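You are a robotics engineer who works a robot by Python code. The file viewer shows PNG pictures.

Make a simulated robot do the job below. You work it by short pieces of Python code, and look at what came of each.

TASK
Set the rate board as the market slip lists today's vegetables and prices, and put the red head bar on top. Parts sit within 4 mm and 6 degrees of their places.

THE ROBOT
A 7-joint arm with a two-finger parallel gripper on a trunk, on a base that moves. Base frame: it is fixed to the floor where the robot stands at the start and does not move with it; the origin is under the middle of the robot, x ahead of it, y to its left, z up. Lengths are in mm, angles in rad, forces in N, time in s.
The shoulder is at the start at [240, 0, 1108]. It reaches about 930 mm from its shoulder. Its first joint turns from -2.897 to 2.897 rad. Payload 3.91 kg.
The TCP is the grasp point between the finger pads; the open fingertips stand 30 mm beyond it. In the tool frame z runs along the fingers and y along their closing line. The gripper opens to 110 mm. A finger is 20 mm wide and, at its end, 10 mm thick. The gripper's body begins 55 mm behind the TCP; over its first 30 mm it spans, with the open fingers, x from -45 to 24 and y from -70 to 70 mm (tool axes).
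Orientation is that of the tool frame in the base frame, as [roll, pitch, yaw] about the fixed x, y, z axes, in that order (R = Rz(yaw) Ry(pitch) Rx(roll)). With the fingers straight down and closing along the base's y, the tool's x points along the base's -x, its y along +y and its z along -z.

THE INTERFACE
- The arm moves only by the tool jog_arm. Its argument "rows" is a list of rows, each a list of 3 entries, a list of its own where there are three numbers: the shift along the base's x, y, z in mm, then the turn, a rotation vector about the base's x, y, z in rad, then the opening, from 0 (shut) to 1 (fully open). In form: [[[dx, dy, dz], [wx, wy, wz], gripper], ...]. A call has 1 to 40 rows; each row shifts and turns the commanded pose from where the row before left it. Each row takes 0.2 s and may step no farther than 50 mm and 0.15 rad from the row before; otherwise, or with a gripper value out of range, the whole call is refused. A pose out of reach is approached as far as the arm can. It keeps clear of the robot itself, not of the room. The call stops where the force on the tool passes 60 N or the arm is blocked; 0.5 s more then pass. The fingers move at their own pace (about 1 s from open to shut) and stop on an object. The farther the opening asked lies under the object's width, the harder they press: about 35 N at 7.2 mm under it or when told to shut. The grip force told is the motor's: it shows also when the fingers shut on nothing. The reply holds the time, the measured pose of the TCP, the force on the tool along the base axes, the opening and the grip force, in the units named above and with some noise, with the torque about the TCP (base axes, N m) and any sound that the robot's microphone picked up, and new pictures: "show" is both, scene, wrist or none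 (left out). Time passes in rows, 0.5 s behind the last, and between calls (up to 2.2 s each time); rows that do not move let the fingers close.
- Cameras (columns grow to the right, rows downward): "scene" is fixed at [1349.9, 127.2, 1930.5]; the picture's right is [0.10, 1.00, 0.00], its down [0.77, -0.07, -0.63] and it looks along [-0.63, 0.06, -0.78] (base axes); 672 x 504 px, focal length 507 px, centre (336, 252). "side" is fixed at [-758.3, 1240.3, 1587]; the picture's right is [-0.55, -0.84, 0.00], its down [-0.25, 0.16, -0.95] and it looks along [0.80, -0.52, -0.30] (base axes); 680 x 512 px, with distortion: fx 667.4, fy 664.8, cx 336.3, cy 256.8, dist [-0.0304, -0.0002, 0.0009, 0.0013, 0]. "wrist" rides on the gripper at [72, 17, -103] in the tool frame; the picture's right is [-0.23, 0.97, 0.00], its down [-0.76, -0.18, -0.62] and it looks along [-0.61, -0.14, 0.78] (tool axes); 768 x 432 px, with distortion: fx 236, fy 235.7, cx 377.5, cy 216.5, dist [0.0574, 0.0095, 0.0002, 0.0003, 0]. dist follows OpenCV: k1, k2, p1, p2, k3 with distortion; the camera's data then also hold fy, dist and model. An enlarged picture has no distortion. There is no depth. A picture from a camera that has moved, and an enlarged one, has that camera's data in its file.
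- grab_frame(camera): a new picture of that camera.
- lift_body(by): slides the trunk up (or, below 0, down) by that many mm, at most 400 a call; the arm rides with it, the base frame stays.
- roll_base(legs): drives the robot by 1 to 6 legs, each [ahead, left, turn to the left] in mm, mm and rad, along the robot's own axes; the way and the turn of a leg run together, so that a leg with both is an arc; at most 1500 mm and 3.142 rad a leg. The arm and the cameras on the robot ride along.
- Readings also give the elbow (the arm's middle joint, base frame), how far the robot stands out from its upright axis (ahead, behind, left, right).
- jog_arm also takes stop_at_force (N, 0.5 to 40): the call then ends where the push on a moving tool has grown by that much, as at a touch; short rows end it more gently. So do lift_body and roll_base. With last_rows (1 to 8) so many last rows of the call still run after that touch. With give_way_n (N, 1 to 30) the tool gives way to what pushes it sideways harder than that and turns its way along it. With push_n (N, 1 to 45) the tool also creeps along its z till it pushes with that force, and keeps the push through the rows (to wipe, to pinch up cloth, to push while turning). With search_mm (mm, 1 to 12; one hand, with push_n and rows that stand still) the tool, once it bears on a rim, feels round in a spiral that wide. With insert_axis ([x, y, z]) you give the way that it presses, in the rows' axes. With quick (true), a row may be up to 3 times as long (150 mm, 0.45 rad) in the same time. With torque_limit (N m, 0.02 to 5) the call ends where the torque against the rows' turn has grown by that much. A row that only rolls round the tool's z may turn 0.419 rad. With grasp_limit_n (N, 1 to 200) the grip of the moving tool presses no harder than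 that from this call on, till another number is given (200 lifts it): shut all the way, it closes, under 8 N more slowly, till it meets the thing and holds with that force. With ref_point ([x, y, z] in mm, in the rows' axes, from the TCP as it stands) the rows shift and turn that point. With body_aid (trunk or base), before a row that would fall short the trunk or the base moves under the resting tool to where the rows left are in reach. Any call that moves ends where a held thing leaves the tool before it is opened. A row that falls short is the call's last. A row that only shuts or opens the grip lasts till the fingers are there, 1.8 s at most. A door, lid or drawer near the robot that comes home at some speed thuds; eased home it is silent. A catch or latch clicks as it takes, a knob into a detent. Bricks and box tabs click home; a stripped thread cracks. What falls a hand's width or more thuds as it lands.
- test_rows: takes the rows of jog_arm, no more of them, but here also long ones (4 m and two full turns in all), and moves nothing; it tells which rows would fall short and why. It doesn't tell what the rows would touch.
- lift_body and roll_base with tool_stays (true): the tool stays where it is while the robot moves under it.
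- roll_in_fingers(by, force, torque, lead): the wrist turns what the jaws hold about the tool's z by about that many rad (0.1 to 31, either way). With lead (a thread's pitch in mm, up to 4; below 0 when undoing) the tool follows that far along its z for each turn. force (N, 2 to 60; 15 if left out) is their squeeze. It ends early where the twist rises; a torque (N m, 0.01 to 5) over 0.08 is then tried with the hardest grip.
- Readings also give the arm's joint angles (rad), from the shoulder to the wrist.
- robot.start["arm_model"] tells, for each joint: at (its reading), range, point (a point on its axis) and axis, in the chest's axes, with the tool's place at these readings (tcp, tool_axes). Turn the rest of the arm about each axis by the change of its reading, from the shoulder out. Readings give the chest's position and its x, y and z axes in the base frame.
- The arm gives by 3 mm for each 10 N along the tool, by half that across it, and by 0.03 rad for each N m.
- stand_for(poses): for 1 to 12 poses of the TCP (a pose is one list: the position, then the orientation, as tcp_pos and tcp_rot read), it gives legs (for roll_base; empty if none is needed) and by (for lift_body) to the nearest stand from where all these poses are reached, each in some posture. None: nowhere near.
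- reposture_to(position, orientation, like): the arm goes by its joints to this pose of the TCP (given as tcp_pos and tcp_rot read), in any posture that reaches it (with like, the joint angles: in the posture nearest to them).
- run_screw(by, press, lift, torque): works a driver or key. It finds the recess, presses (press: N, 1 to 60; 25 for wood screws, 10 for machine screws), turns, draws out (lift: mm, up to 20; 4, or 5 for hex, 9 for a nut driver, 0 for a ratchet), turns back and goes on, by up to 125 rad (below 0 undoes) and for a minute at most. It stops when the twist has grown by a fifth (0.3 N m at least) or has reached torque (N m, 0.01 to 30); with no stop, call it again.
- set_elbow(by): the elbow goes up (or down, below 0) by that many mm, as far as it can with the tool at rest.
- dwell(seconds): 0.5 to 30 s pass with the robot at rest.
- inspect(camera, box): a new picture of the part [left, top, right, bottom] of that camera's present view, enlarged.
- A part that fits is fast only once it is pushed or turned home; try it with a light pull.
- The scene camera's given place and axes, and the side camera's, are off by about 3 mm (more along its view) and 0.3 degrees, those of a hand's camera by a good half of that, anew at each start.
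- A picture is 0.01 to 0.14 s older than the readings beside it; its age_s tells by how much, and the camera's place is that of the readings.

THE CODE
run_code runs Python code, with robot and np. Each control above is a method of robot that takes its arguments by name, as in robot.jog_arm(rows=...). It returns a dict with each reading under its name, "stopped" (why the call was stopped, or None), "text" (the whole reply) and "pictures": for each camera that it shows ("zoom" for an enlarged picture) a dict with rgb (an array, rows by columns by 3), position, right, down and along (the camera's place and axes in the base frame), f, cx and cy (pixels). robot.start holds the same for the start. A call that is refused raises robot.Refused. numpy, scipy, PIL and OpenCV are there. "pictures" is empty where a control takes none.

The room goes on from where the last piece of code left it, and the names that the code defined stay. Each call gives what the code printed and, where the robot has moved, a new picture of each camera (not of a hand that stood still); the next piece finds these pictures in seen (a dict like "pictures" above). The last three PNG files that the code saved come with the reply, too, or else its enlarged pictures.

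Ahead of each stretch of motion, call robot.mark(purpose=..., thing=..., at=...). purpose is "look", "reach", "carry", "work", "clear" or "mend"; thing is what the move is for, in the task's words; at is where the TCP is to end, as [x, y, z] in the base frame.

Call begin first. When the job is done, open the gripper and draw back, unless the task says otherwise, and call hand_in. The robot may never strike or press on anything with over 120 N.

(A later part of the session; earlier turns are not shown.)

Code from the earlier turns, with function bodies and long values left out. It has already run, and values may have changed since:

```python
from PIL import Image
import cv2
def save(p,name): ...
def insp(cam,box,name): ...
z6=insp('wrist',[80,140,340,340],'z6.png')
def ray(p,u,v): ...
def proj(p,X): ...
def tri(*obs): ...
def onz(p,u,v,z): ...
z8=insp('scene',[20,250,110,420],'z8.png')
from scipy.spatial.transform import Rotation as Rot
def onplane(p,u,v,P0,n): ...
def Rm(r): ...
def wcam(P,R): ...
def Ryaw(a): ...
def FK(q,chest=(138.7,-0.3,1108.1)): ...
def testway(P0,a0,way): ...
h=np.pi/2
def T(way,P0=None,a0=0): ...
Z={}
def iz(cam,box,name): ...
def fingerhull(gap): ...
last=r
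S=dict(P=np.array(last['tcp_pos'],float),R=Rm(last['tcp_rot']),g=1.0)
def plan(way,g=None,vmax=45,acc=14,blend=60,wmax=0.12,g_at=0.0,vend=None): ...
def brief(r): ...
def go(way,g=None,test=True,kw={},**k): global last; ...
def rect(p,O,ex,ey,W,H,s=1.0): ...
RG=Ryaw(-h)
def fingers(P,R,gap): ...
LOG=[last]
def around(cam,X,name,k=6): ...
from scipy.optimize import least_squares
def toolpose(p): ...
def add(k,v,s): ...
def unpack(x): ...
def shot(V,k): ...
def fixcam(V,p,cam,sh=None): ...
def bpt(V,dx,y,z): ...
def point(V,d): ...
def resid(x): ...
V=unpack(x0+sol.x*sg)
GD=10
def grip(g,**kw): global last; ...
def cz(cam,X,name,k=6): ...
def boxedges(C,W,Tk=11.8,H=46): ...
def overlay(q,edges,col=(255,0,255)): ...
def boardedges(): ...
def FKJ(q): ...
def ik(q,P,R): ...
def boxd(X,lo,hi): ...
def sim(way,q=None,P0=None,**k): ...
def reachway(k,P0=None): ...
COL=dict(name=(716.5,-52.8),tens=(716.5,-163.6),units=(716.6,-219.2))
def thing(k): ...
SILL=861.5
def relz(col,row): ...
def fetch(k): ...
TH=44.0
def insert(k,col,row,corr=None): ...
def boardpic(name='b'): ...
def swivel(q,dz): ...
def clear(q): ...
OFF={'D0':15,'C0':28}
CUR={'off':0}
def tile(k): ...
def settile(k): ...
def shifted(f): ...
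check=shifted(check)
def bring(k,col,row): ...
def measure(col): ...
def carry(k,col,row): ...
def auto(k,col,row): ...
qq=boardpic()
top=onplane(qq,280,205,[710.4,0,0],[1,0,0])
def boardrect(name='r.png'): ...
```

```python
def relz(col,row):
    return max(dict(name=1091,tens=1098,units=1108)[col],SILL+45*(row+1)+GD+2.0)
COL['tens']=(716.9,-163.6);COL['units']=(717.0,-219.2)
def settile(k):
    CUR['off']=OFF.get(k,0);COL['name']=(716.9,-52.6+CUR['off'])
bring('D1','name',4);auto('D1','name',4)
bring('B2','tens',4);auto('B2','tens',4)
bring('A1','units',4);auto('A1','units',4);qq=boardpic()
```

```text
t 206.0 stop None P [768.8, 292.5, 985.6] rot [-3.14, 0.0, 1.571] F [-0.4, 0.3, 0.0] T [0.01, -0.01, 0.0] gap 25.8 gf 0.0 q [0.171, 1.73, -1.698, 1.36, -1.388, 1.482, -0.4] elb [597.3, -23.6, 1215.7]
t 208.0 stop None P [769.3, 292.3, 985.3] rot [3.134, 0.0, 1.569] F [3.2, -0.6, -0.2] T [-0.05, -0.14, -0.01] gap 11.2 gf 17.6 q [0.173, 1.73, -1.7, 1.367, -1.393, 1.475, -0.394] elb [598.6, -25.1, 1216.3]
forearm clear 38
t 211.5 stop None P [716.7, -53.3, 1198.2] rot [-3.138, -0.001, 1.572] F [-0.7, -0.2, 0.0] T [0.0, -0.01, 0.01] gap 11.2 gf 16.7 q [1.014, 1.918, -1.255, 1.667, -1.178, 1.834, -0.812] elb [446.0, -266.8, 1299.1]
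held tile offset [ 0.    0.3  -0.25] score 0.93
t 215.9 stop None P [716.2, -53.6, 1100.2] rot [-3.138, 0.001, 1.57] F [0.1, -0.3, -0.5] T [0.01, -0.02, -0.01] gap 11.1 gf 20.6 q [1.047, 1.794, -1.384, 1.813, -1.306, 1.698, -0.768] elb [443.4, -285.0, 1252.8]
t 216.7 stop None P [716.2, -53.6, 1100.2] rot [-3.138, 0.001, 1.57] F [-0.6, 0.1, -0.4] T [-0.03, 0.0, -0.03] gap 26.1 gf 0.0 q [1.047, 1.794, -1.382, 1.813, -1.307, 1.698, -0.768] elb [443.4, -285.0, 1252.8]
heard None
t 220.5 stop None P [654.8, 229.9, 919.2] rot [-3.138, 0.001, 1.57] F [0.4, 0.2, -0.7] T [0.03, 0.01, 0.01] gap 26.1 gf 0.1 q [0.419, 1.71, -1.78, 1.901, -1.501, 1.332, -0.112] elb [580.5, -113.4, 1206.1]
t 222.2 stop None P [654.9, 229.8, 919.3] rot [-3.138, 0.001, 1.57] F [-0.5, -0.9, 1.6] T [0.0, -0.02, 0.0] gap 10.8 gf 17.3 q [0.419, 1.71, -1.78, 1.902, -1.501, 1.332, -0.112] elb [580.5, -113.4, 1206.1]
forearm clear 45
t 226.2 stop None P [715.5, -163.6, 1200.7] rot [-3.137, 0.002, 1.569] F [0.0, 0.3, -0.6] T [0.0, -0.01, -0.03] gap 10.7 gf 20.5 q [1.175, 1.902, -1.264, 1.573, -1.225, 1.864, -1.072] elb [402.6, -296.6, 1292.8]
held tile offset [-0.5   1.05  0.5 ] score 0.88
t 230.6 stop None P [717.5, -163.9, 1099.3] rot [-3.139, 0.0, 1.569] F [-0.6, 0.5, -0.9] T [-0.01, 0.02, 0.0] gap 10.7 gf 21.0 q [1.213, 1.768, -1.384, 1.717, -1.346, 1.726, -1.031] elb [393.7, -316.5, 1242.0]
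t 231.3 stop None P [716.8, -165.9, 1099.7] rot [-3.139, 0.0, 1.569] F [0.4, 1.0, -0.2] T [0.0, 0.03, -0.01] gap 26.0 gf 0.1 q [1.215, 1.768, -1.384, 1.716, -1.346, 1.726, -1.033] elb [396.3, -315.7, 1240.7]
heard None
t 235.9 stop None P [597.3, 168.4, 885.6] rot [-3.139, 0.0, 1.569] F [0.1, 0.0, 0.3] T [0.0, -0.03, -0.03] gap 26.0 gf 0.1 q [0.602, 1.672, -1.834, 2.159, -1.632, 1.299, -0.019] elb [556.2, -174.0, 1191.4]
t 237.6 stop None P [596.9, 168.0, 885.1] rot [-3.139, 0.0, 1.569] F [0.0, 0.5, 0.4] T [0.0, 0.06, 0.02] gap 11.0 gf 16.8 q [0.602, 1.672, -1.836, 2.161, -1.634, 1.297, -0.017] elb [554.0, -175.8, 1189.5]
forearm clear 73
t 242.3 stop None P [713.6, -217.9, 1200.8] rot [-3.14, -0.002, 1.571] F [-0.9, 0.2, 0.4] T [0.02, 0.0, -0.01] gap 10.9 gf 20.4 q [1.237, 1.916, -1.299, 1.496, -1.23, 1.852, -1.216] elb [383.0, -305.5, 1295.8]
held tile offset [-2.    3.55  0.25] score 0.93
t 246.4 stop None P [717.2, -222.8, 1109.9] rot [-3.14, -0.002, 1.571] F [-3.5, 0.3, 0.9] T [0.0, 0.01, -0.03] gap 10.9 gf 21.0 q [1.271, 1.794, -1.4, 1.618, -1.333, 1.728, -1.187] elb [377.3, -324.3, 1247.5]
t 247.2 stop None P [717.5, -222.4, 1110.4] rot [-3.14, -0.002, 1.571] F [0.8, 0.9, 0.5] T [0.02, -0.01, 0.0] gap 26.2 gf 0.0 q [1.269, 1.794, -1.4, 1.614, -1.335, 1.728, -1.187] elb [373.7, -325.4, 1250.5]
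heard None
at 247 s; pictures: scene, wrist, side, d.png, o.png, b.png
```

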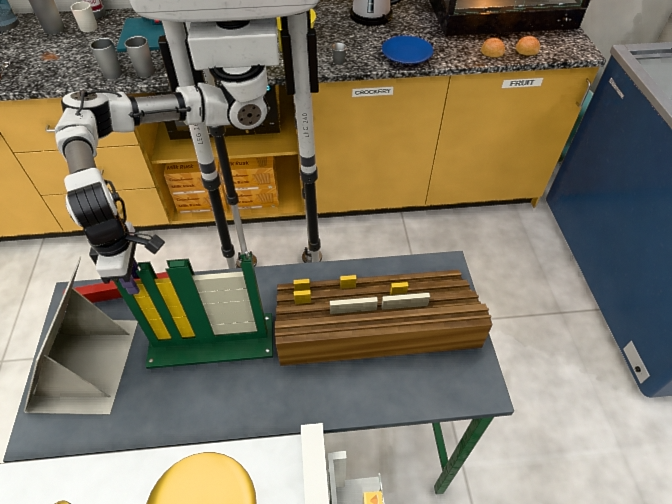

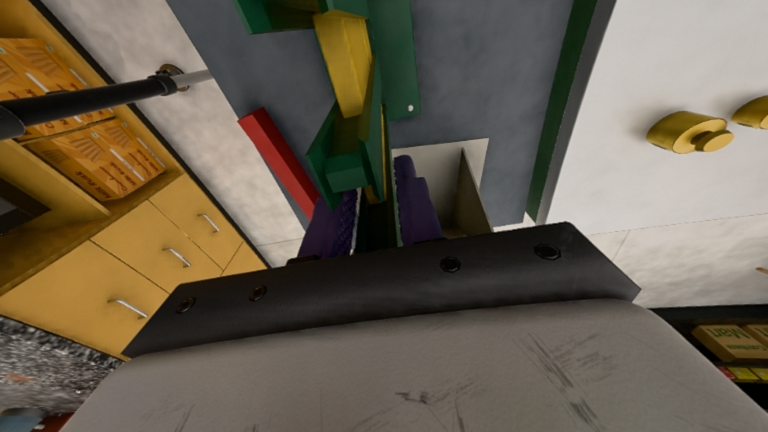

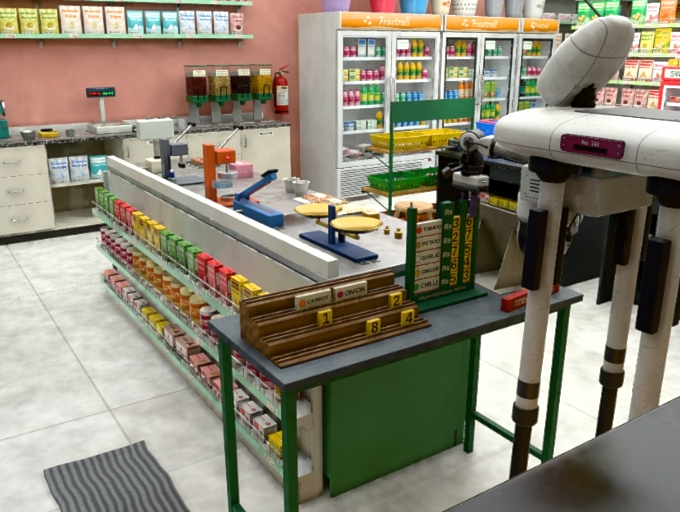

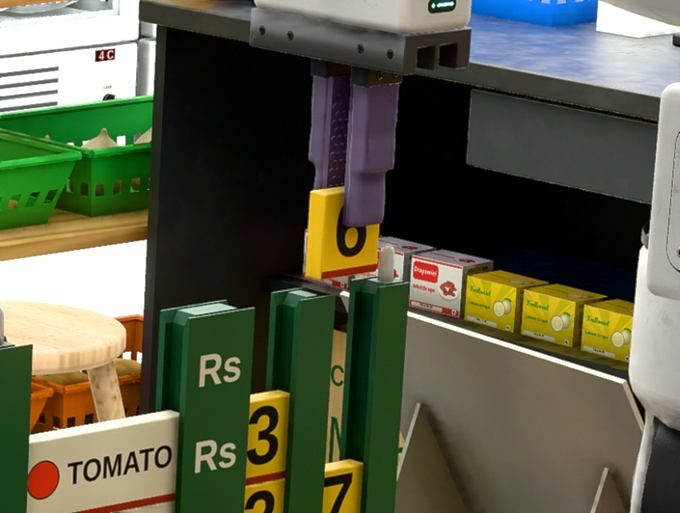

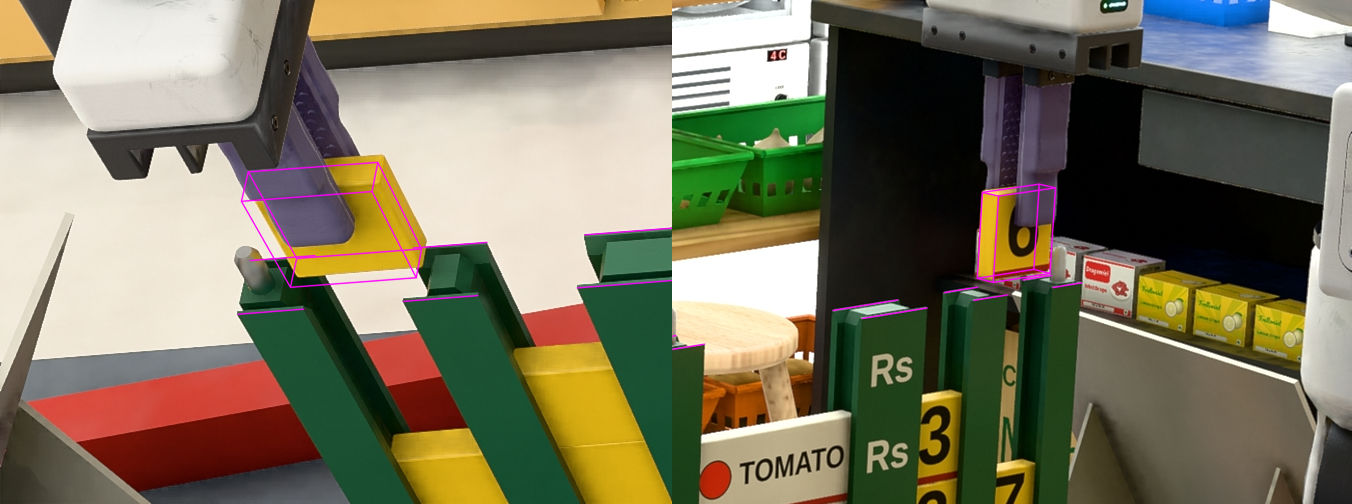

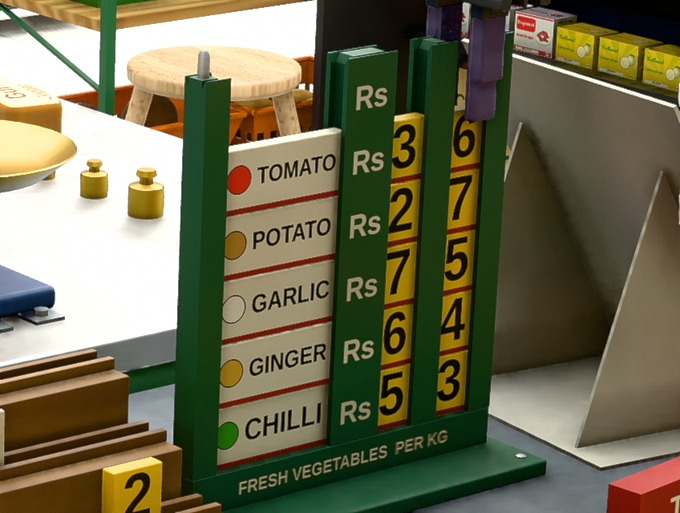

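```python
bring('C1','name',5);auto('C1','name',5)
bring('A0','tens',5);auto('A0','tens',5)
bring('B0','units',5)
wb1=fixcam(V,iz('wrist',[200,85,420,209],'wbar1'),'wrist')
auto('B0','units',5)
wb2=fixcam(V,iz('wrist',[180,90,400,214],'wbar2'),'wrist')
qq=boardpic();sbar=fixcam(V,Z['sbar'],'scene');save(sbar,'sbar_.png')
```

```text
t 251.6 stop None P [709.8, 227.1, 953.1] rot [-3.138, -0.002, 1.573] F [0.7, -0.2, -0.7] T [-0.01, -0.03, 0.01] gap 26.2 gf 0.1 q [0.398, 1.726, -1.719, 1.723, -1.433, 1.401, -0.272] elb [583.1, -105.6, 1214.8]
t 253.0 stop None P [711.5, 228.1, 953.8] rot [3.137, -0.001, 1.571] F [3.0, 0.1, 0.3] T [0.0, -0.16, -0.03] gap 11.1 gf 17.1 q [0.4, 1.728, -1.721, 1.726, -1.44, 1.398, -0.267] elb [583.1, -105.6, 1214.8]
forearm clear 33
t 256.4 stop None P [715.2, -51.0, 1201.2] rot [-3.14, -0.002, 1.571] F [0.4, -0.3, 0.1] T [-0.01, -0.01, 0.0] gap 11.1 gf 17.4 q [1.012, 1.918, -1.248, 1.669, -1.176, 1.84, -0.805] elb [446.9, -268.1, 1293.5]
held tile offset [-1.25  3.55 -0.5 ] score 0.89
t 259.1 stop None P [715.4, -55.5, 1145.9] rot [-3.14, -0.002, 1.571] F [0.6, 0.3, 0.8] T [0.01, -0.01, 0.0] gap 11.0 gf 17.6 q [1.042, 1.845, -1.312, 1.758, -1.246, 1.765, -0.789] elb [443.0, -279.1, 1267.7]
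t 259.8 stop None P [715.4, -55.6, 1145.8] rot [-3.14, -0.002, 1.571] F [-0.2, 0.0, 0.8] T [-0.02, -0.01, 0.01] gap 26.1 gf 0.1 q [1.042, 1.845, -1.312, 1.758, -1.246, 1.765, -0.789] elb [443.0, -279.1, 1267.7]
heard None
t 263.6 stop None P [595.6, 109.3, 884.2] rot [-3.14, -0.002, 1.571] F [0.0, 0.3, 0.1] T [0.02, 0.04, 0.04] gap 26.1 gf 0.0 q [0.791, 1.642, -1.827, 2.234, -1.672, 1.323, -0.124] elb [512.5, -230.7, 1179.7]
t 264.7 stop None P [595.9, 109.2, 884.1] rot [3.138, -0.002, 1.568] F [2.4, -0.8, 0.1] T [0.02, -0.14, 0.0] gap 11.1 gf 18.5 q [0.792, 1.642, -1.827, 2.238, -1.676, 1.321, -0.12] elb [512.5, -230.7, 1179.7]
forearm clear 86
t 268.7 stop None P [715.8, -165.4, 1201.2] rot [-3.139, -0.001, 1.57] F [0.7, -0.1, -1.1] T [0.02, -0.01, 0.01] gap 11.0 gf 18.5 q [1.176, 1.899, -1.26, 1.571, -1.225, 1.866, -1.072] elb [399.2, -297.2, 1291.0]
held tile offset [0.   0.8  2.75] score 0.88
t 271.4 stop None P [714.7, -165.9, 1145.2] rot [3.14, -0.001, 1.571] F [3.7, -0.2, 0.6] T [0.05, -0.04, -0.01] gap 11.0 gf 18.7 q [1.206, 1.822, -1.319, 1.669, -1.288, 1.785, -1.045] elb [395.2, -312.9, 1262.0]
t 272.2 stop None P [714.1, -164.8, 1144.7] rot [3.14, -0.001, 1.571] F [-0.7, -0.1, -0.4] T [-0.02, 0.01, -0.02] gap 25.8 gf 0.1 q [1.208, 1.822, -1.319, 1.672, -1.288, 1.785, -1.044] elb [397.2, -312.9, 1262.5]
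heard None
t 276.3 stop None P [654.1, 113.1, 916.4] rot [-3.141, -0.001, 1.571] F [0.1, -0.1, 0.4] T [0.01, -0.02, 0.02] gap 25.8 gf 0.1 q [0.749, 1.677, -1.751, 2.063, -1.56, 1.36, -0.269] elb [525.0, -219.3, 1196.5]
t 278.0 stop None P [654.0, 113.1, 916.3] rot [-3.141, -0.001, 1.571] F [-0.5, -0.8, 0.2] T [0.0, -0.04, 0.0] gap 11.0 gf 16.9 q [0.749, 1.677, -1.751, 2.063, -1.562, 1.36, -0.267] elb [525.0, -219.3, 1196.5]
forearm clear 39
t 282.1 stop None P [714.3, -219.1, 1199.5] rot [-3.141, 0.003, 1.573] F [-0.4, -0.2, -0.6] T [0.03, -0.01, -0.01] gap 10.9 gf 20.5 q [1.237, 1.899, -1.283, 1.499, -1.25, 1.866, -1.215] elb [382.2, -308.5, 1287.5]
held tile offset [-2.75 -1.2   0.5 ] score 0.93
t 284.8 stop None P [716.5, -218.4, 1144.7] rot [-3.141, 0.003, 1.571] F [-0.3, 0.9, -0.5] T [0.02, -0.02, 0.01] gap 10.9 gf 21.4 q [1.257, 1.827, -1.34, 1.583, -1.307, 1.791, -1.185] elb [378.5, -321.4, 1265.3]
t 285.5 stop None P [716.4, -218.4, 1144.6] rot [-3.141, 0.003, 1.571] F [-0.8, -0.1, -0.5] T [0.0, -0.02, -0.01] gap 26.0 gf 0.0 q [1.257, 1.826, -1.34, 1.583, -1.307, 1.791, -1.185] elb [378.5, -321.4, 1265.3]
heard None
at 286 s; pictures: scene, wrist, side, wbar2.png, b.png, sbar_.png
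```

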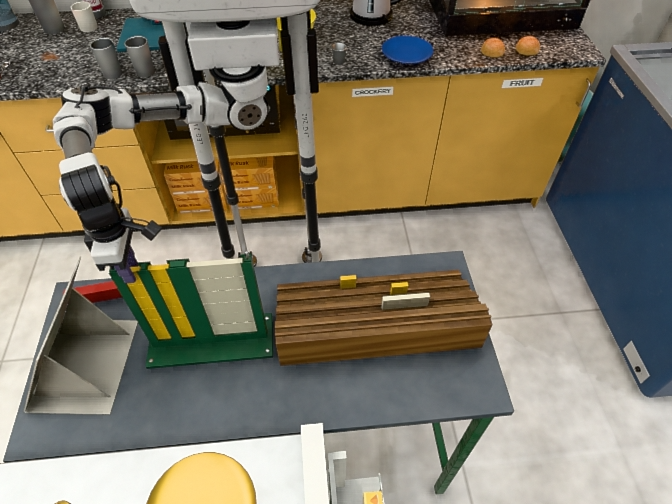

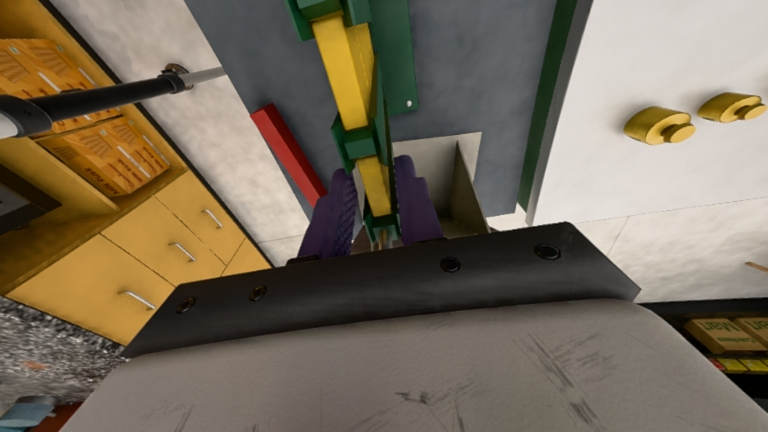

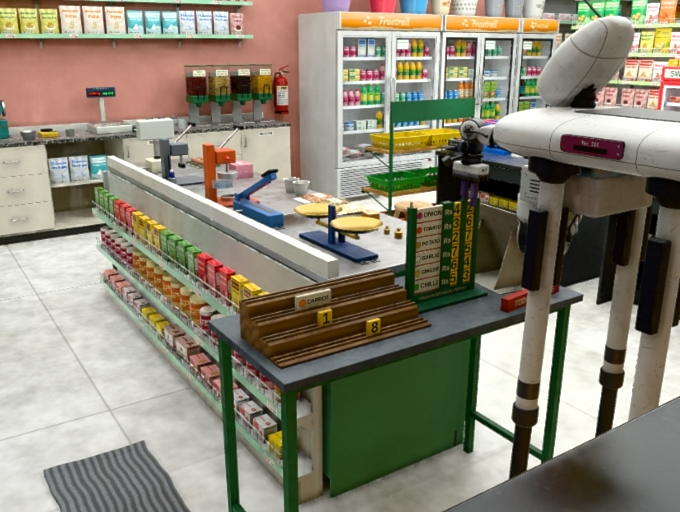

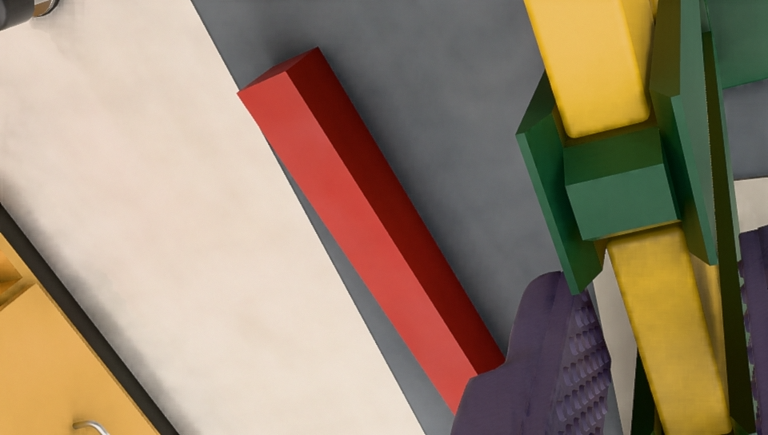

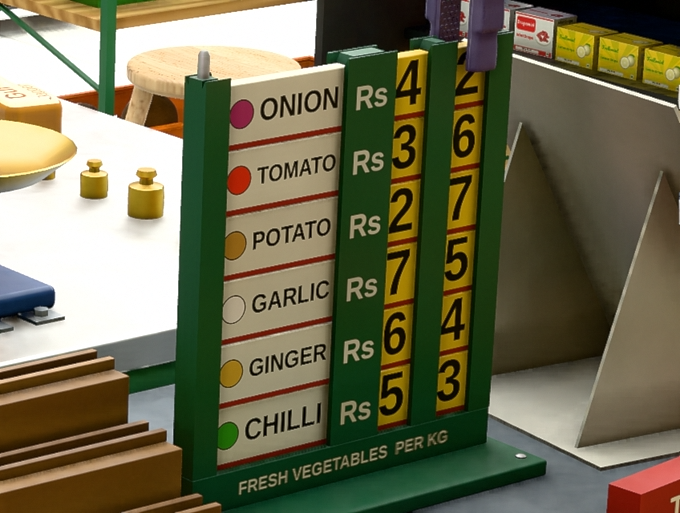

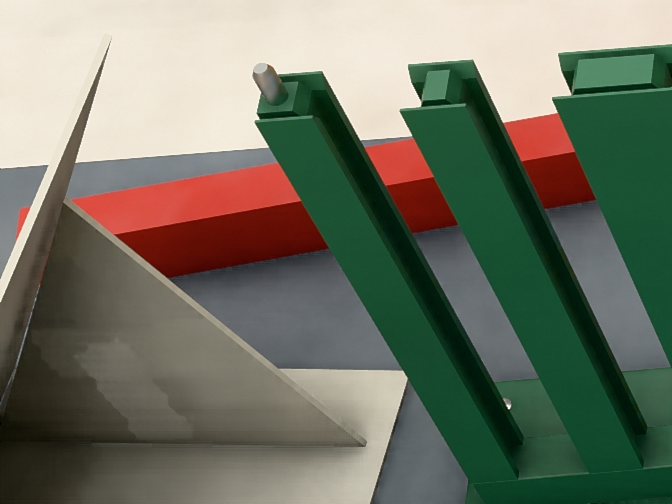

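View /workdir/runs/start0/dbar.png

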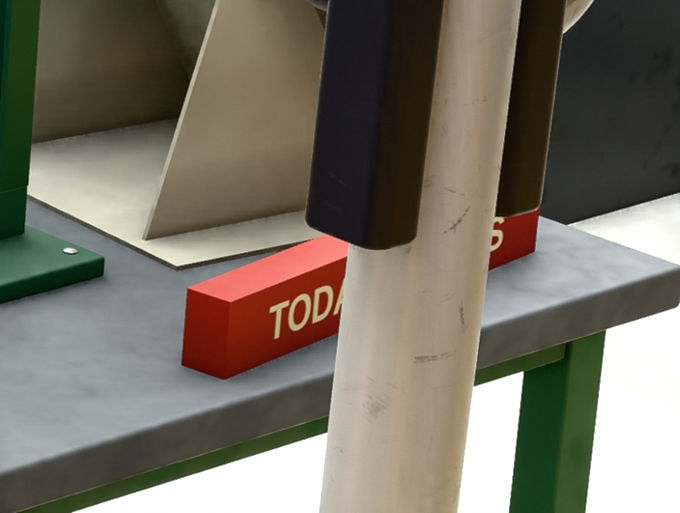

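View /workdir/runs/start0/w0_4.png

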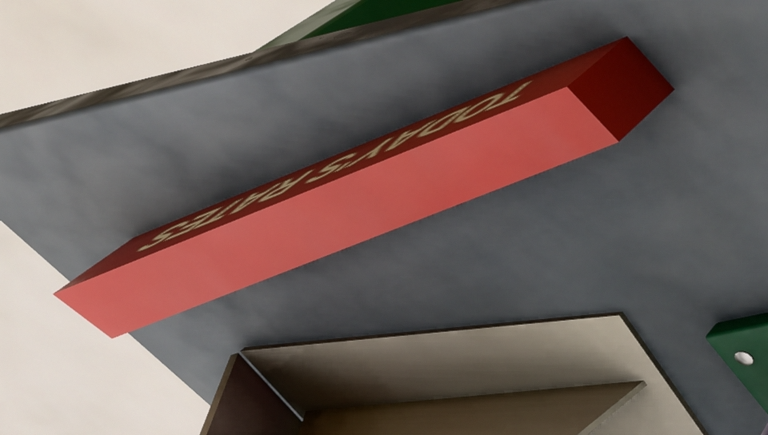

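View /workdir/runs/start0/w2bar.png

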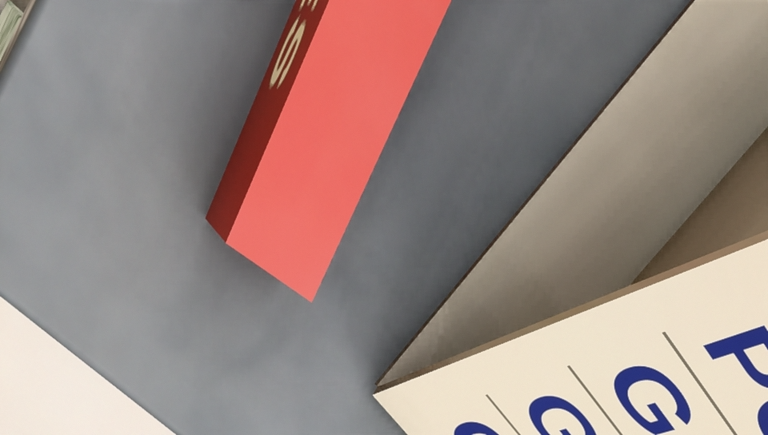

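```python
db=fixcam(V,Z['dbar'],'side');w04=fixcam(V,Z['w0_4'],'wrist','w0');w2=fixcam(V,Z['w2bar'],'wrist')
BO=[(db,(-1,1,1),(230,302)),(db,(1,1,1),(188,289)),(db,(-1,1,0),(223,380)),(db,(1,1,0),(181,366)),(db,(-1,-1,0),(534,251)),
(w04,(-1,1,1),(567,86)),(w04,(1,1,1),(618,141)),(w04,(-1,1,0),(627,36)),(w04,(1,1,0),(675,89)),(w04,(-1,-1,1),(53,294)),(w04,(1,-1,1),(112,338)),
(w2,(-1,-1,1),(226,242)),(w2,(1,-1,1),(312,302)),(w2,(-1,-1,0),(206,218)),(wb2,(-1,1,1),(237,93)),(wb2,(1,1,1),(286,70)),(wb2,(1,1,0),(318,46)),(sbar,(-1,-1,1),(20,209))]
def barpt(b,c):return np.array([b[0],b[1],b[2]])+Rot.from_euler('z',b[3]).apply([c[0]*b[4]/2,c[1]*b[5]/2,c[2]*b[6]])
so=least_squares(lambda b:np.concatenate([proj(q,barpt(b,c))[0]-uv for q,c,uv in BO]),[555,-350,822,-.1,30,290,40]);BAR=so.x;print(BAR,so.fun.round(1))
z8c=fixcam(V,z8,'scene');print('stand',onz(z8c,408,209,824),tri((z8c,238,21),(fixcam(V,z6,'wrist','w0'),163,318)),onz(w2,374,392,824))
def tst(way):
    rows,P,R,g,tr=plan(way,0.45);q,c=sim(way);print(len(rows),robot.test_rows(rows=rows)['text'][:260],'| clear',round(c),q.round(2),FKJ(q)[0][3].round())
RB=Ryaw(-h+BAR[3])
for off in(0,30,60):
    PB=barpt(BAR,(0,off/(BAR[5]/2),1))+[0,0,3]
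    tst([((716,-219,1200),None,25),((620,-270,1180),None,50),((PB[0],PB[1],1040),RB,80),(PB,RB)])
```

```text
[ 549.6647 -349.7872  821.2567    0.1295   25.7794  283.181    41.6498] [-0.6  0.3 -1.4 -0.9 -0.1 -0.3 -0.6 -1.1 -0.3  0.4 -0.5 -0.8  0.4 -1.2 -0.7 -1.4 -1.1 -1.4 -1.1 -0.4 -1.2 -0.   1.1  1.2  0.1 -0.2  0.3  0.7  1.2 -0.9  1.1
  0.2  1.4 -0.6  3.1 -1.5]
stand [ 641.3 -307.6  824. ] (array([ 630. , -352.9, 1071.1]), [3.8, 3.8]) [ 619.3 -496.5  824. ]
14 every row is in reach | clear 36 [ 1.81  1.39 -1.68  1.9  -1.78  1.53 -1.6 ] [ 189. -351. 1094.]
14 every row is in reach | clear 36 [ 1.82  1.39 -1.7   1.99 -1.79  1.53 -1.52] [ 186. -351. 1095.]
13 every row is in reach | clear 43 [ 1.82  1.4  -1.72  2.07 -1.8   1.52 -1.44] [ 186. -351. 1096.]
at 286 s; pictures: scene, wrist, side
```

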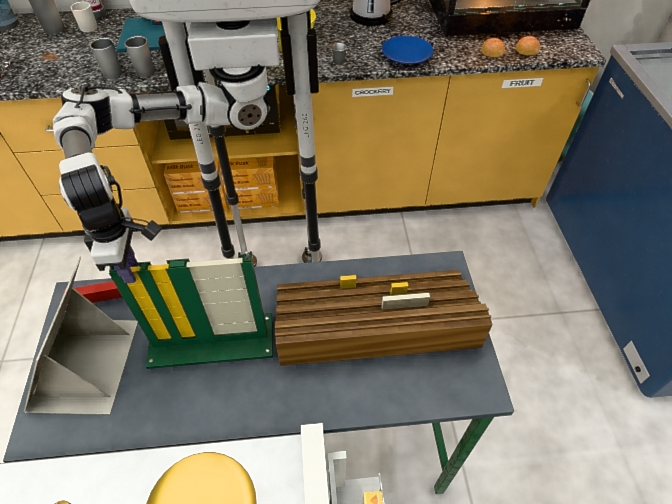

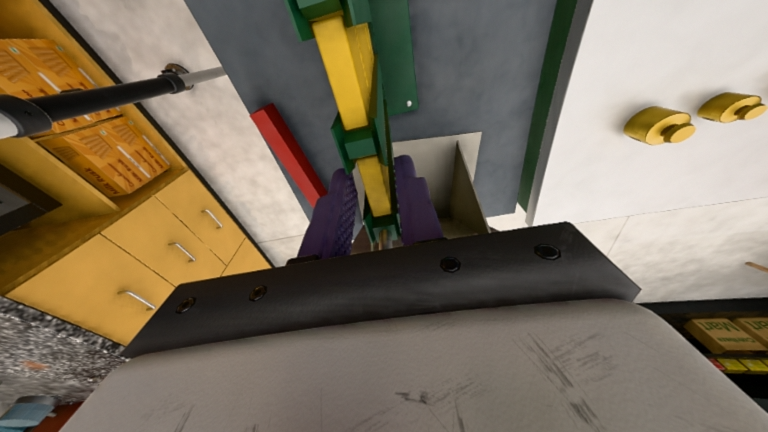

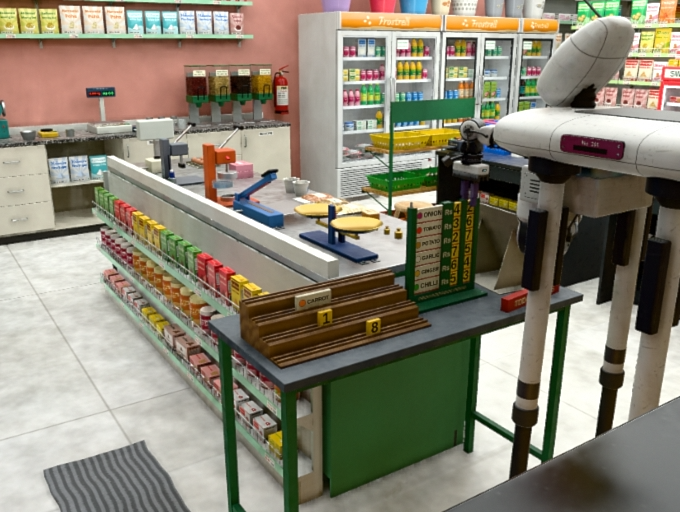

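```python
def seg(A,B,n=60):return np.array(A,float)+(np.array(B,float)-A)*np.linspace(0,1,n)[:,None]
OB=np.vstack([seg([619,-497,822],[631,-352,1078]),seg([631,-352,1078],[872,-378,1078]),seg([619,-497,824],[640,-307,824]),seg([676,-320,824],[668,-375,1030]),
  seg([705,-256,822],[705,-256,1137]),seg([705,-256,1137],[705,20,1137]),seg([716,-249,1137],[716,-249,1155],5)])
def handclear(way):
    rows,P,R,g,tr=plan(way,vmax=10,acc=10);Rr=S['R'];out=[]
    for row,Q in zip(rows,tr):
        Rr=Rot.from_rotvec(row[1]).as_matrix()@Rr;X=(OB-Q)@Rr
        out.append(min(boxd(X,[-45,-62,-125],[24,62,-55]).min(),boxd(X,[-68,-42,-170],[42,42,-70]).min(),np.linalg.norm(X-[0,0,-205],axis=1).min()-57,np.linalg.norm(X-[80,17,-112],axis=1).min()-28))
    return np.round(out)
PB=barpt(BAR,(0,0,1))+[0,0,3]
way=[((S['P'][0],S['P'][1],1200),None,25),((610,-255,1190),None,50),((535,-310,1060),RB,70),(PB+[0,0,60],RB,25),(PB,RB)]
hc=handclear(way);print(hc);tst(way)
way2=[(PB+[0,0,55],RB,25),((540,-305,1060),RB,70),((635,-170,1228),RG,50),((716.5,-117.5,1228),RG,15),((716.5,-117.5,1208),RG)]
tst(way+way2)
assert hc.min()>=10
robot.mark(purpose='reach',thing='red head bar',at=[float(v) for v in PB])
go(way,g=0.42,g_at=0.1,vend=8);LOG.append(last)
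wb3=fixcam(V,iz('wrist',[150,0,600,253],'wbar3'),'wrist');cz('scene',PB+[30,0,100],'s',4)
```

```text
[53. 63. 73. 83. 92. 97. 98. 97. 96. 95. 95. 94. 93. 92. 91. 90. 88. 87. 86. 85. 84. 84. 84. 84. 85. 86. 79. 71. 63. 54. 46. 38. 32. 26. 23. 23. 22. 21. 20.
 19. 17. 16. 15. 14. 13. 12. 11. 11. 11. 12. 13. 17.]
14 every row is in reach | clear 36 [ 1.82  1.38 -1.68  1.9  -1.79  1.53 -1.6 ] [ 189. -350. 1091.]
25 every row is in reach | clear 36 [ 1.12  1.95 -1.27  1.61 -1.17  1.83 -0.98] [ 413. -283. 1306.]
t 288.9 stop None P [549.2, -351.9, 867.5] rot [3.14, 0.002, 1.7] F [0.4, 0.4, 0.1] T [0.0, -0.01, 0.01] gap 45.9 gf 0.1 q [1.801, 1.51, -1.765, 1.899, -1.695, 1.407, -1.585] elb [192.0, -359.8, 1134.6]
at 289 s; pictures: scene, wrist, side, wbar3.png, s.png
```

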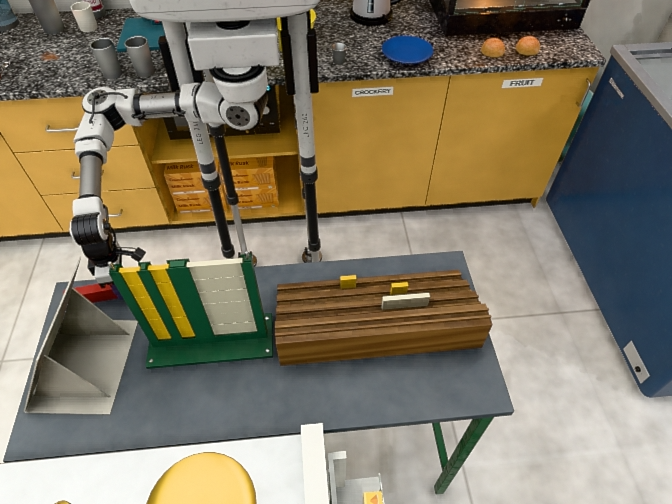

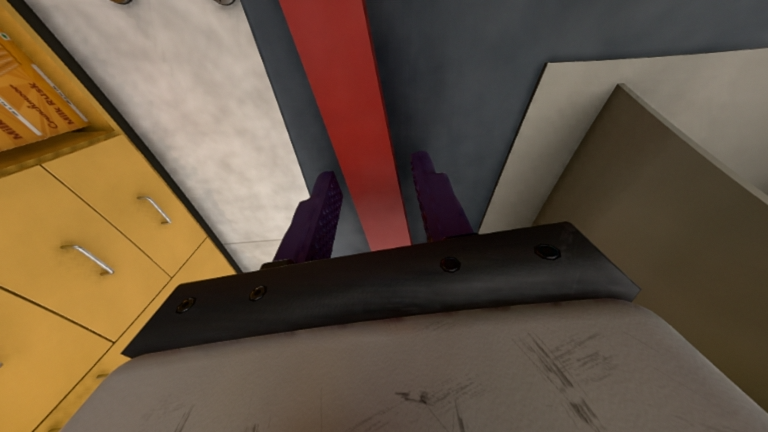

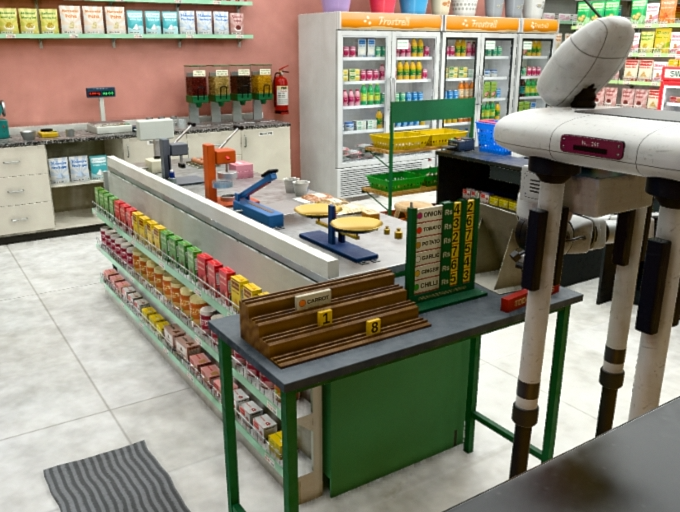

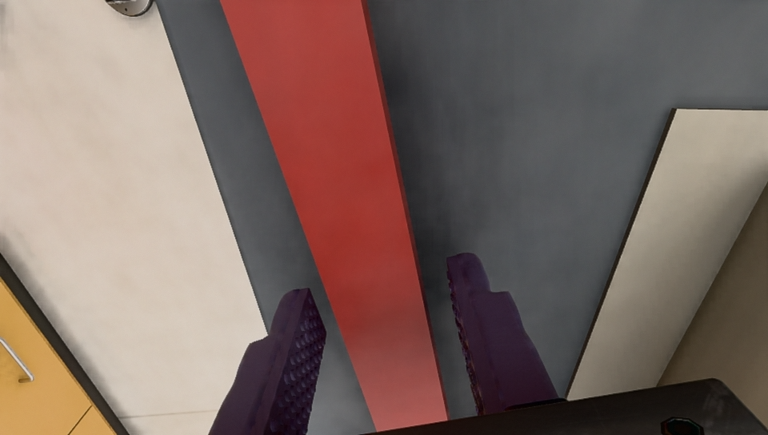

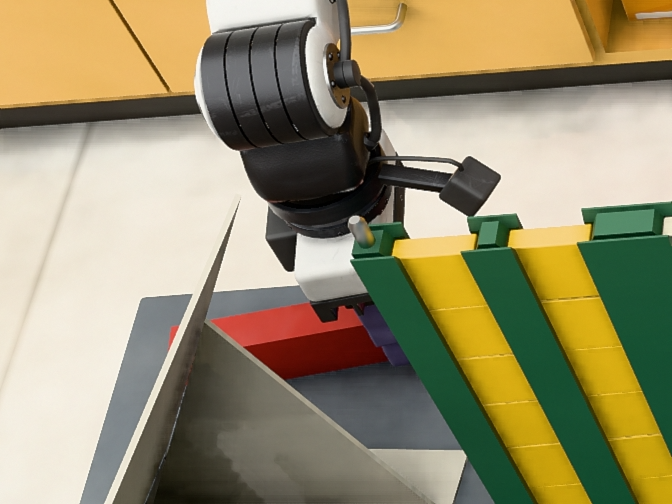

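```python
grip(0,grasp_limit_n=32);assert 21<last['finger_gap']<28
way2=[(PB+[0,0,40],RB,25),((533,-300,1060),RB,70),((635,-170,1228),RG,50),((716.7,-117.8,1228),RG,15),((716.7,-117.8,1208),RG)]
print(handclear(way2).min())
robot.mark(purpose='carry',thing='red head bar',at=[716.4,-118,1182])
go(way2,vend=9);LOG.append(last)
def barcheck():
    global qL,qR,dL,dR
    qL=cz('scene',[716,-20,1165],'sL');qR=cz('scene',[716,-215,1165],'sR');dL=cz('side',[716,-118,1165],'dL',5.6)
barcheck()
```

```text
t 290.1 stop None P [549.1, -351.7, 867.5] rot [3.14, 0.002, 1.7] F [0.1, -0.6, 0.4] T [0.01, 0.01, 0.0] gap 25.6 gf 35.6 q [1.801, 1.51, -1.765, 1.899, -1.696, 1.407, -1.585] elb [192.0, -359.8, 1134.6]
11.0
t 293.8 stop None P [714.1, -117.7, 1208.2] rot [-3.139, -0.001, 1.577] F [0.5, -0.1, -2.0] T [-0.03, 0.0, 0.01] gap 25.6 gf 35.8 q [1.145, 2.004, -1.316, 1.613, -1.117, 1.785, -1.002] elb [406.4, -280.5, 1322.5]
at 294 s; pictures: scene, wrist, side, sL.png, sR.png, dL.png
```

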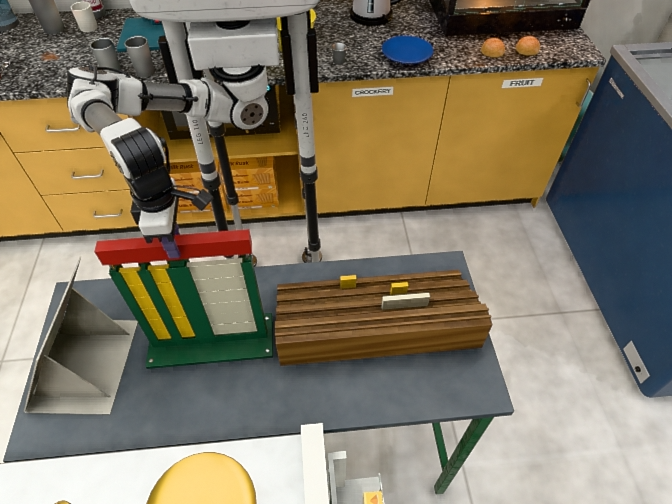

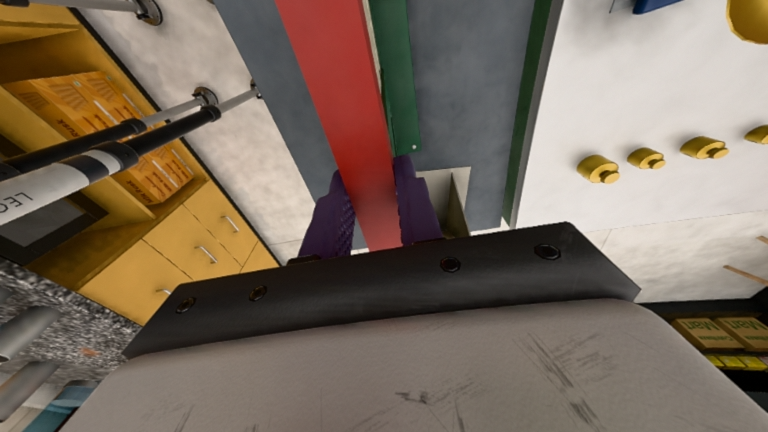

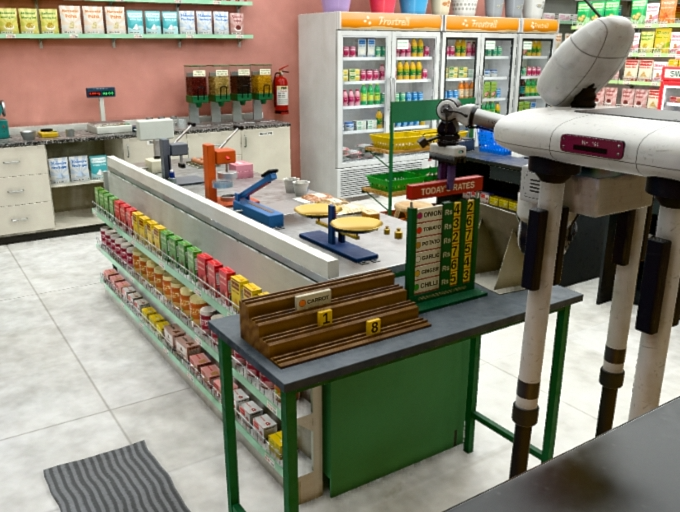

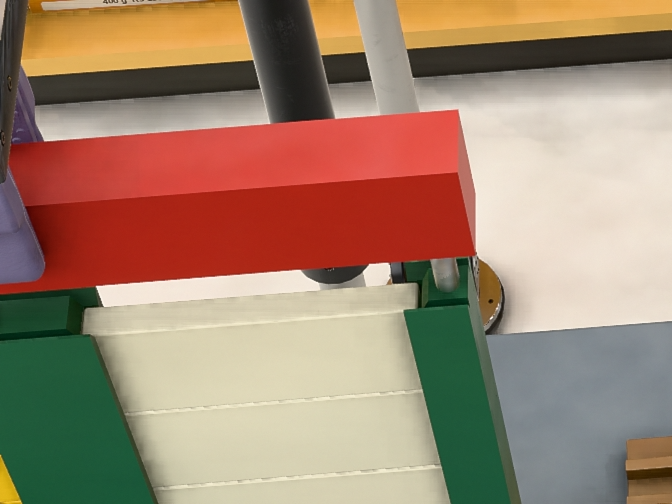

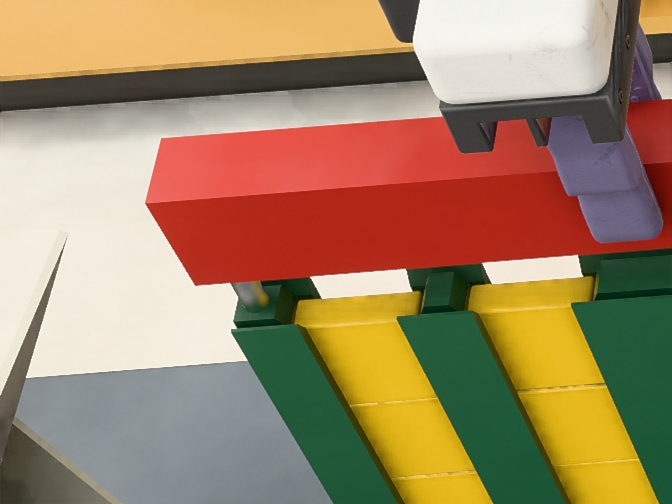

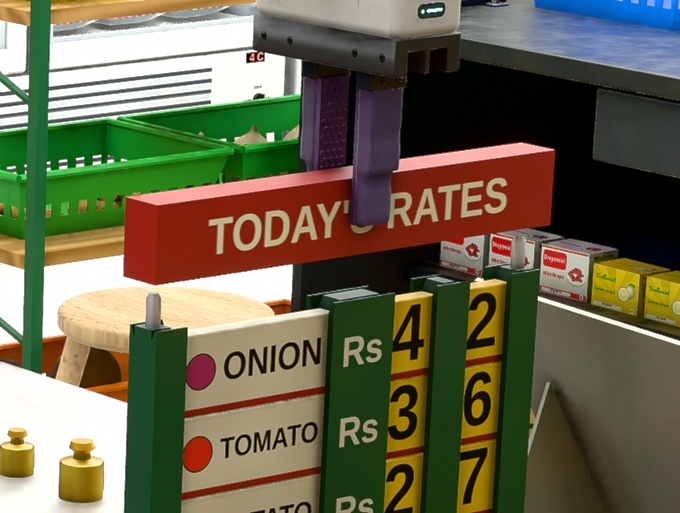

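```python
def barpt2(b,c):return np.array(b[:3])+Rot.from_rotvec(b[3:6]).apply([c[0]*b[6]/2,c[1]*b[7]/2,c[2]*b[8]])
def fitbar(BO):
    so=least_squares(lambda b:np.concatenate([proj(q,barpt2(b,c))[0]-uv for q,c,uv in BO]),[716,-118,1160,0,0,0,26,283,42]);print(so.x,so.fun.round(1));print('ends',barpt2(so.x,(0,262.3/so.x[7],0)),barpt2(so.x,(0,-262.3/so.x[7],0)));return so.x
bb=fitbar([(qL,(-1,1,1),(458,110)),(qL,(1,1,1),(457,172)),(qL,(1,1,0),(475,255)),(qR,(-1,-1,1),(161,139)),(qR,(1,-1,1),(146,204)),(qR,(1,-1,0),(194,285)),
(dL,(1,1,1),(126,196)),(dL,(-1,1,1),(158,206)),(dL,(-1,1,0),(156,286)),(dL,(1,1,0),(124,275)),(dL,(-1,-1,1),(555,149)),(dL,(-1,-1,0),(551,224)),(dL,(1,-1,1),(522,142))])
print(point(V,('pin','pL')),point(V,('pin','pR')),proj(dL,[point(V,('pin','pL')),point(V,('pin','pR'))]))
```

```text
[ 714.3026 -116.5242 1163.1075    0.0004    0.001     0.0059   25.9153  283.4409   41.6253] [-0.4 -0.2  0.2  0.2 -0.1 -0.2  0.2 -0.2 -1.  -0.5  0.4  0.2  0.1  1.1  0.3 -0.6 -0.5 -1.  -0.4  0.9  0.3  0.5 -0.7 -0.3 -0.5  0.4]
ends [ 713.5323   14.6235 1163.1663] [ 715.073  -247.6719 1163.0487]
[ 716.1784   13.1427 1154.7236] [ 716.5201 -249.1853 1154.7236] [[153.6232 292.6154]
 [518.9202 235.8026]]
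at 294 s; pictures: none, as the robot has not moved
```

```python
Rb=Rot.from_euler('z',-0.004).as_matrix()@RG
X=S['P']+[1.8,-1.3,0]
go([((X[0],X[1],1202),Rb,3),((X[0],X[1],1180.0),Rb)],vmax=4,acc=3,vend=2,kw=dict(stop_at_force=8));LOG.append(last)
barcheck()
```

```text
t 295.7 stop stopped in row 7: the force on the tool changed by as much as was asked; the commanded pose now lies on the row's line, as far along as the tool got P [717.4, -121.1, 1192.0] rot [-3.138, -0.009, 1.57] F [-1.8, 1.0, -1.1] T [-0.02, 0.1, 0.01] gap 25.6 gf 35.0 q [1.15, 1.976, -1.335, 1.627, -1.134, 1.761, -1.0] elb [404.0, -282.4, 1313.3]
time_s: 295.7
tcp_pos: [717.4, -121.1, 1192.0]
tcp_rot: [-3.138, -0.009, 1.57]
wrist_force: [-1.8, 1.0, -1.1]
ft_torque: [-0.02, 0.1, 0.01]
finger_gap: 25.6
gripper_force: 35.0
joint angles: [1.15, 1.976, -1.335, 1.627, -1.134, 1.761, -1.0]
elbow: [404.0, -282.4, 1313.3]
joints allow a turn about the tool's z of: [4.014, -2.094]
trunk travel left (down, up): [-679.0, 3.0]
robot x, y, heading: [2.1, -0.1, -0.003]
stands out: [774.0, 340.0, 340.0, 359.0]
chest position: [141.2, -0.0, 1164.2]
chest axes: [[1.0, 0.0, 0.0001], [0.0, 1.0, -0.0001], [-0.0001, 0.0001, 1.0]]
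stopped in row 7: the force on the tool changed by as much as was asked; the commanded pose now lies on the row's line, as far along as the tool got
at 296 s; pictures: scene, wrist, side, sL.png, sR.png, dL.png
```

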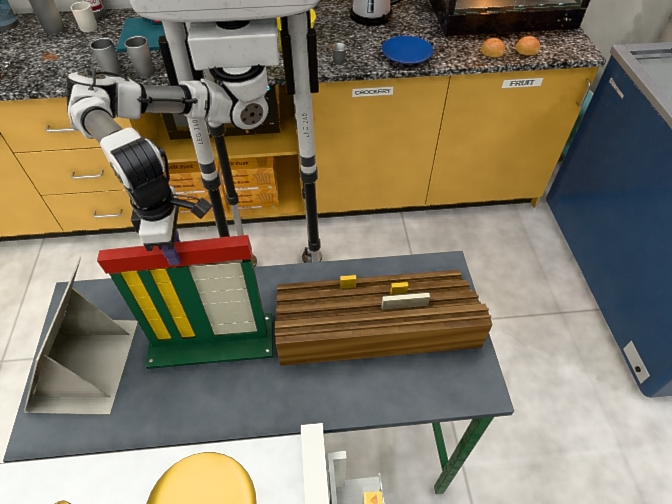

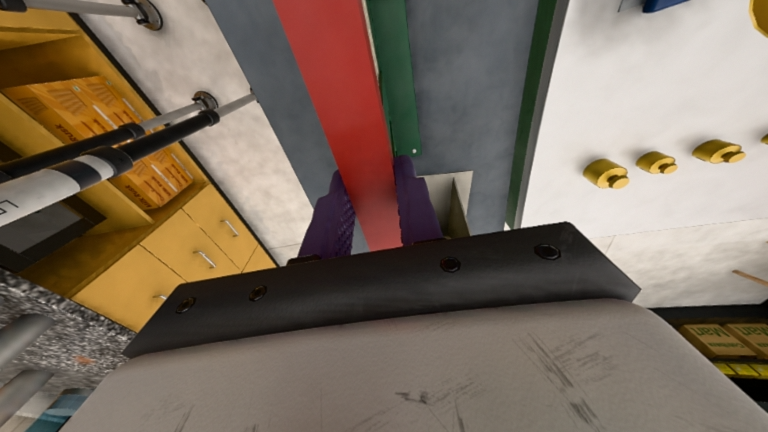

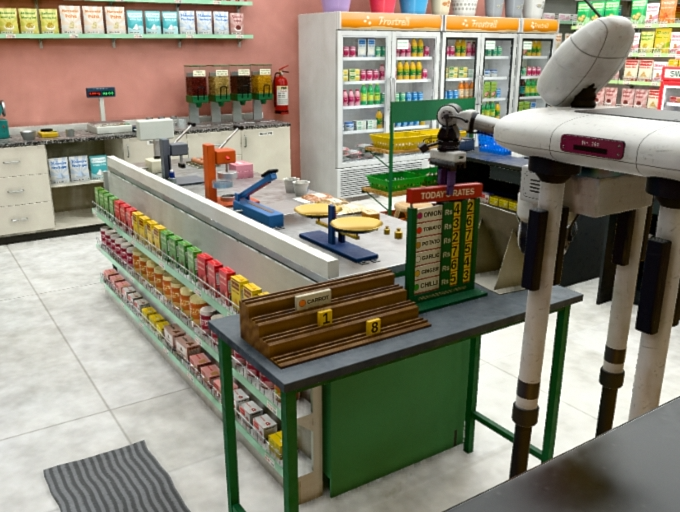

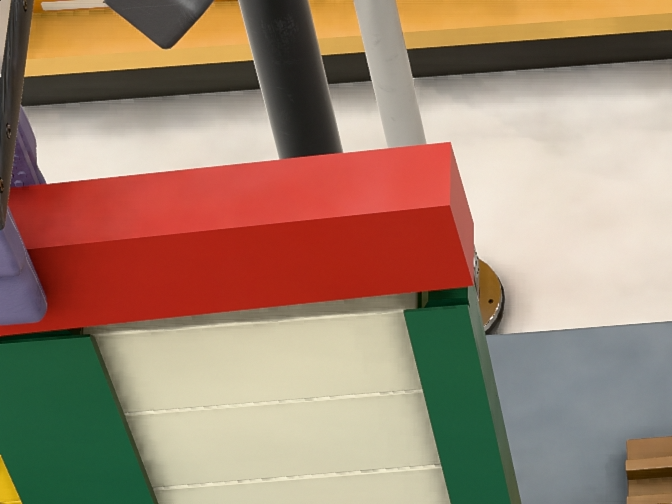

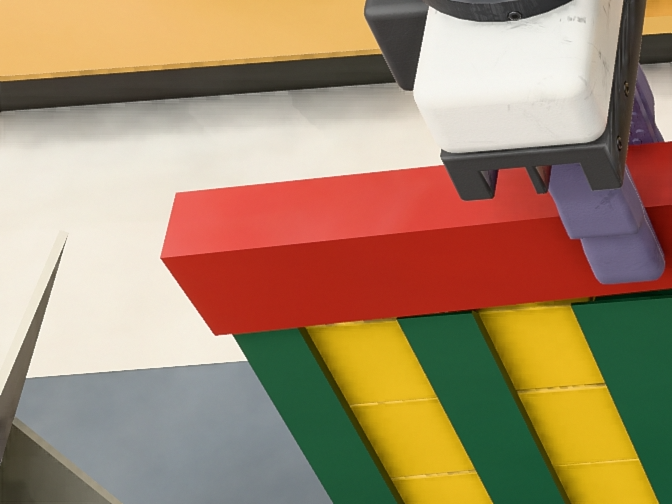

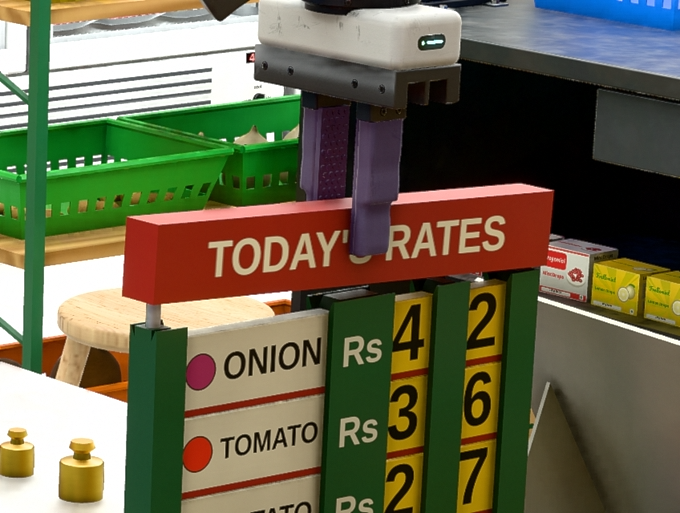

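```python
bb=fitbar([(qL,(-1,1,1),(451,142)),(qL,(1,1,1),(450,205)),(qL,(1,1,0),(471,286)),(qR,(-1,-1,1),(176,193)),(qR,(1,-1,1),(161,258)),(qR,(1,-1,0),(214,336)),
(dL,(1,1,1),(126,216)),(dL,(-1,1,1),(158,226)),(dL,(-1,1,0),(154,306)),(dL,(1,1,0),(122,295)),(dL,(-1,-1,1),(554,190)),(dL,(-1,-1,0),(547,266)),(dL,(1,-1,1),(521,183))])
print(barpt2(bb,(0,1,0)),barpt2(bb,(0,-1,0)))
cz('side',[716,13,1150],'pinL',12);cz('side',[716,-249,1150],'pinR',12)
```

```text
[ 717.2033 -118.4301 1145.3447    0.0443    0.0008    0.0012   26.0742  283.414    41.836 ] [-0.7  0.2 -0.6  0.2  1.9  0.1  0.3 -0.2 -0.8 -0.3  0.3  0.1  0.9  0.7  1.  -0.7 -0.6 -0.8 -0.4  0.8  0.2  0.7 -0.2 -1.  -0.5  0.1]
ends [ 717.0437   12.5909 1151.1588] [ 717.3628 -249.4511 1139.5306]
[ 717.0309   23.1375 1151.6268] [ 717.3757 -259.9977 1139.0626]
at 296 s; pictures: pinL.png, pinR.png
```

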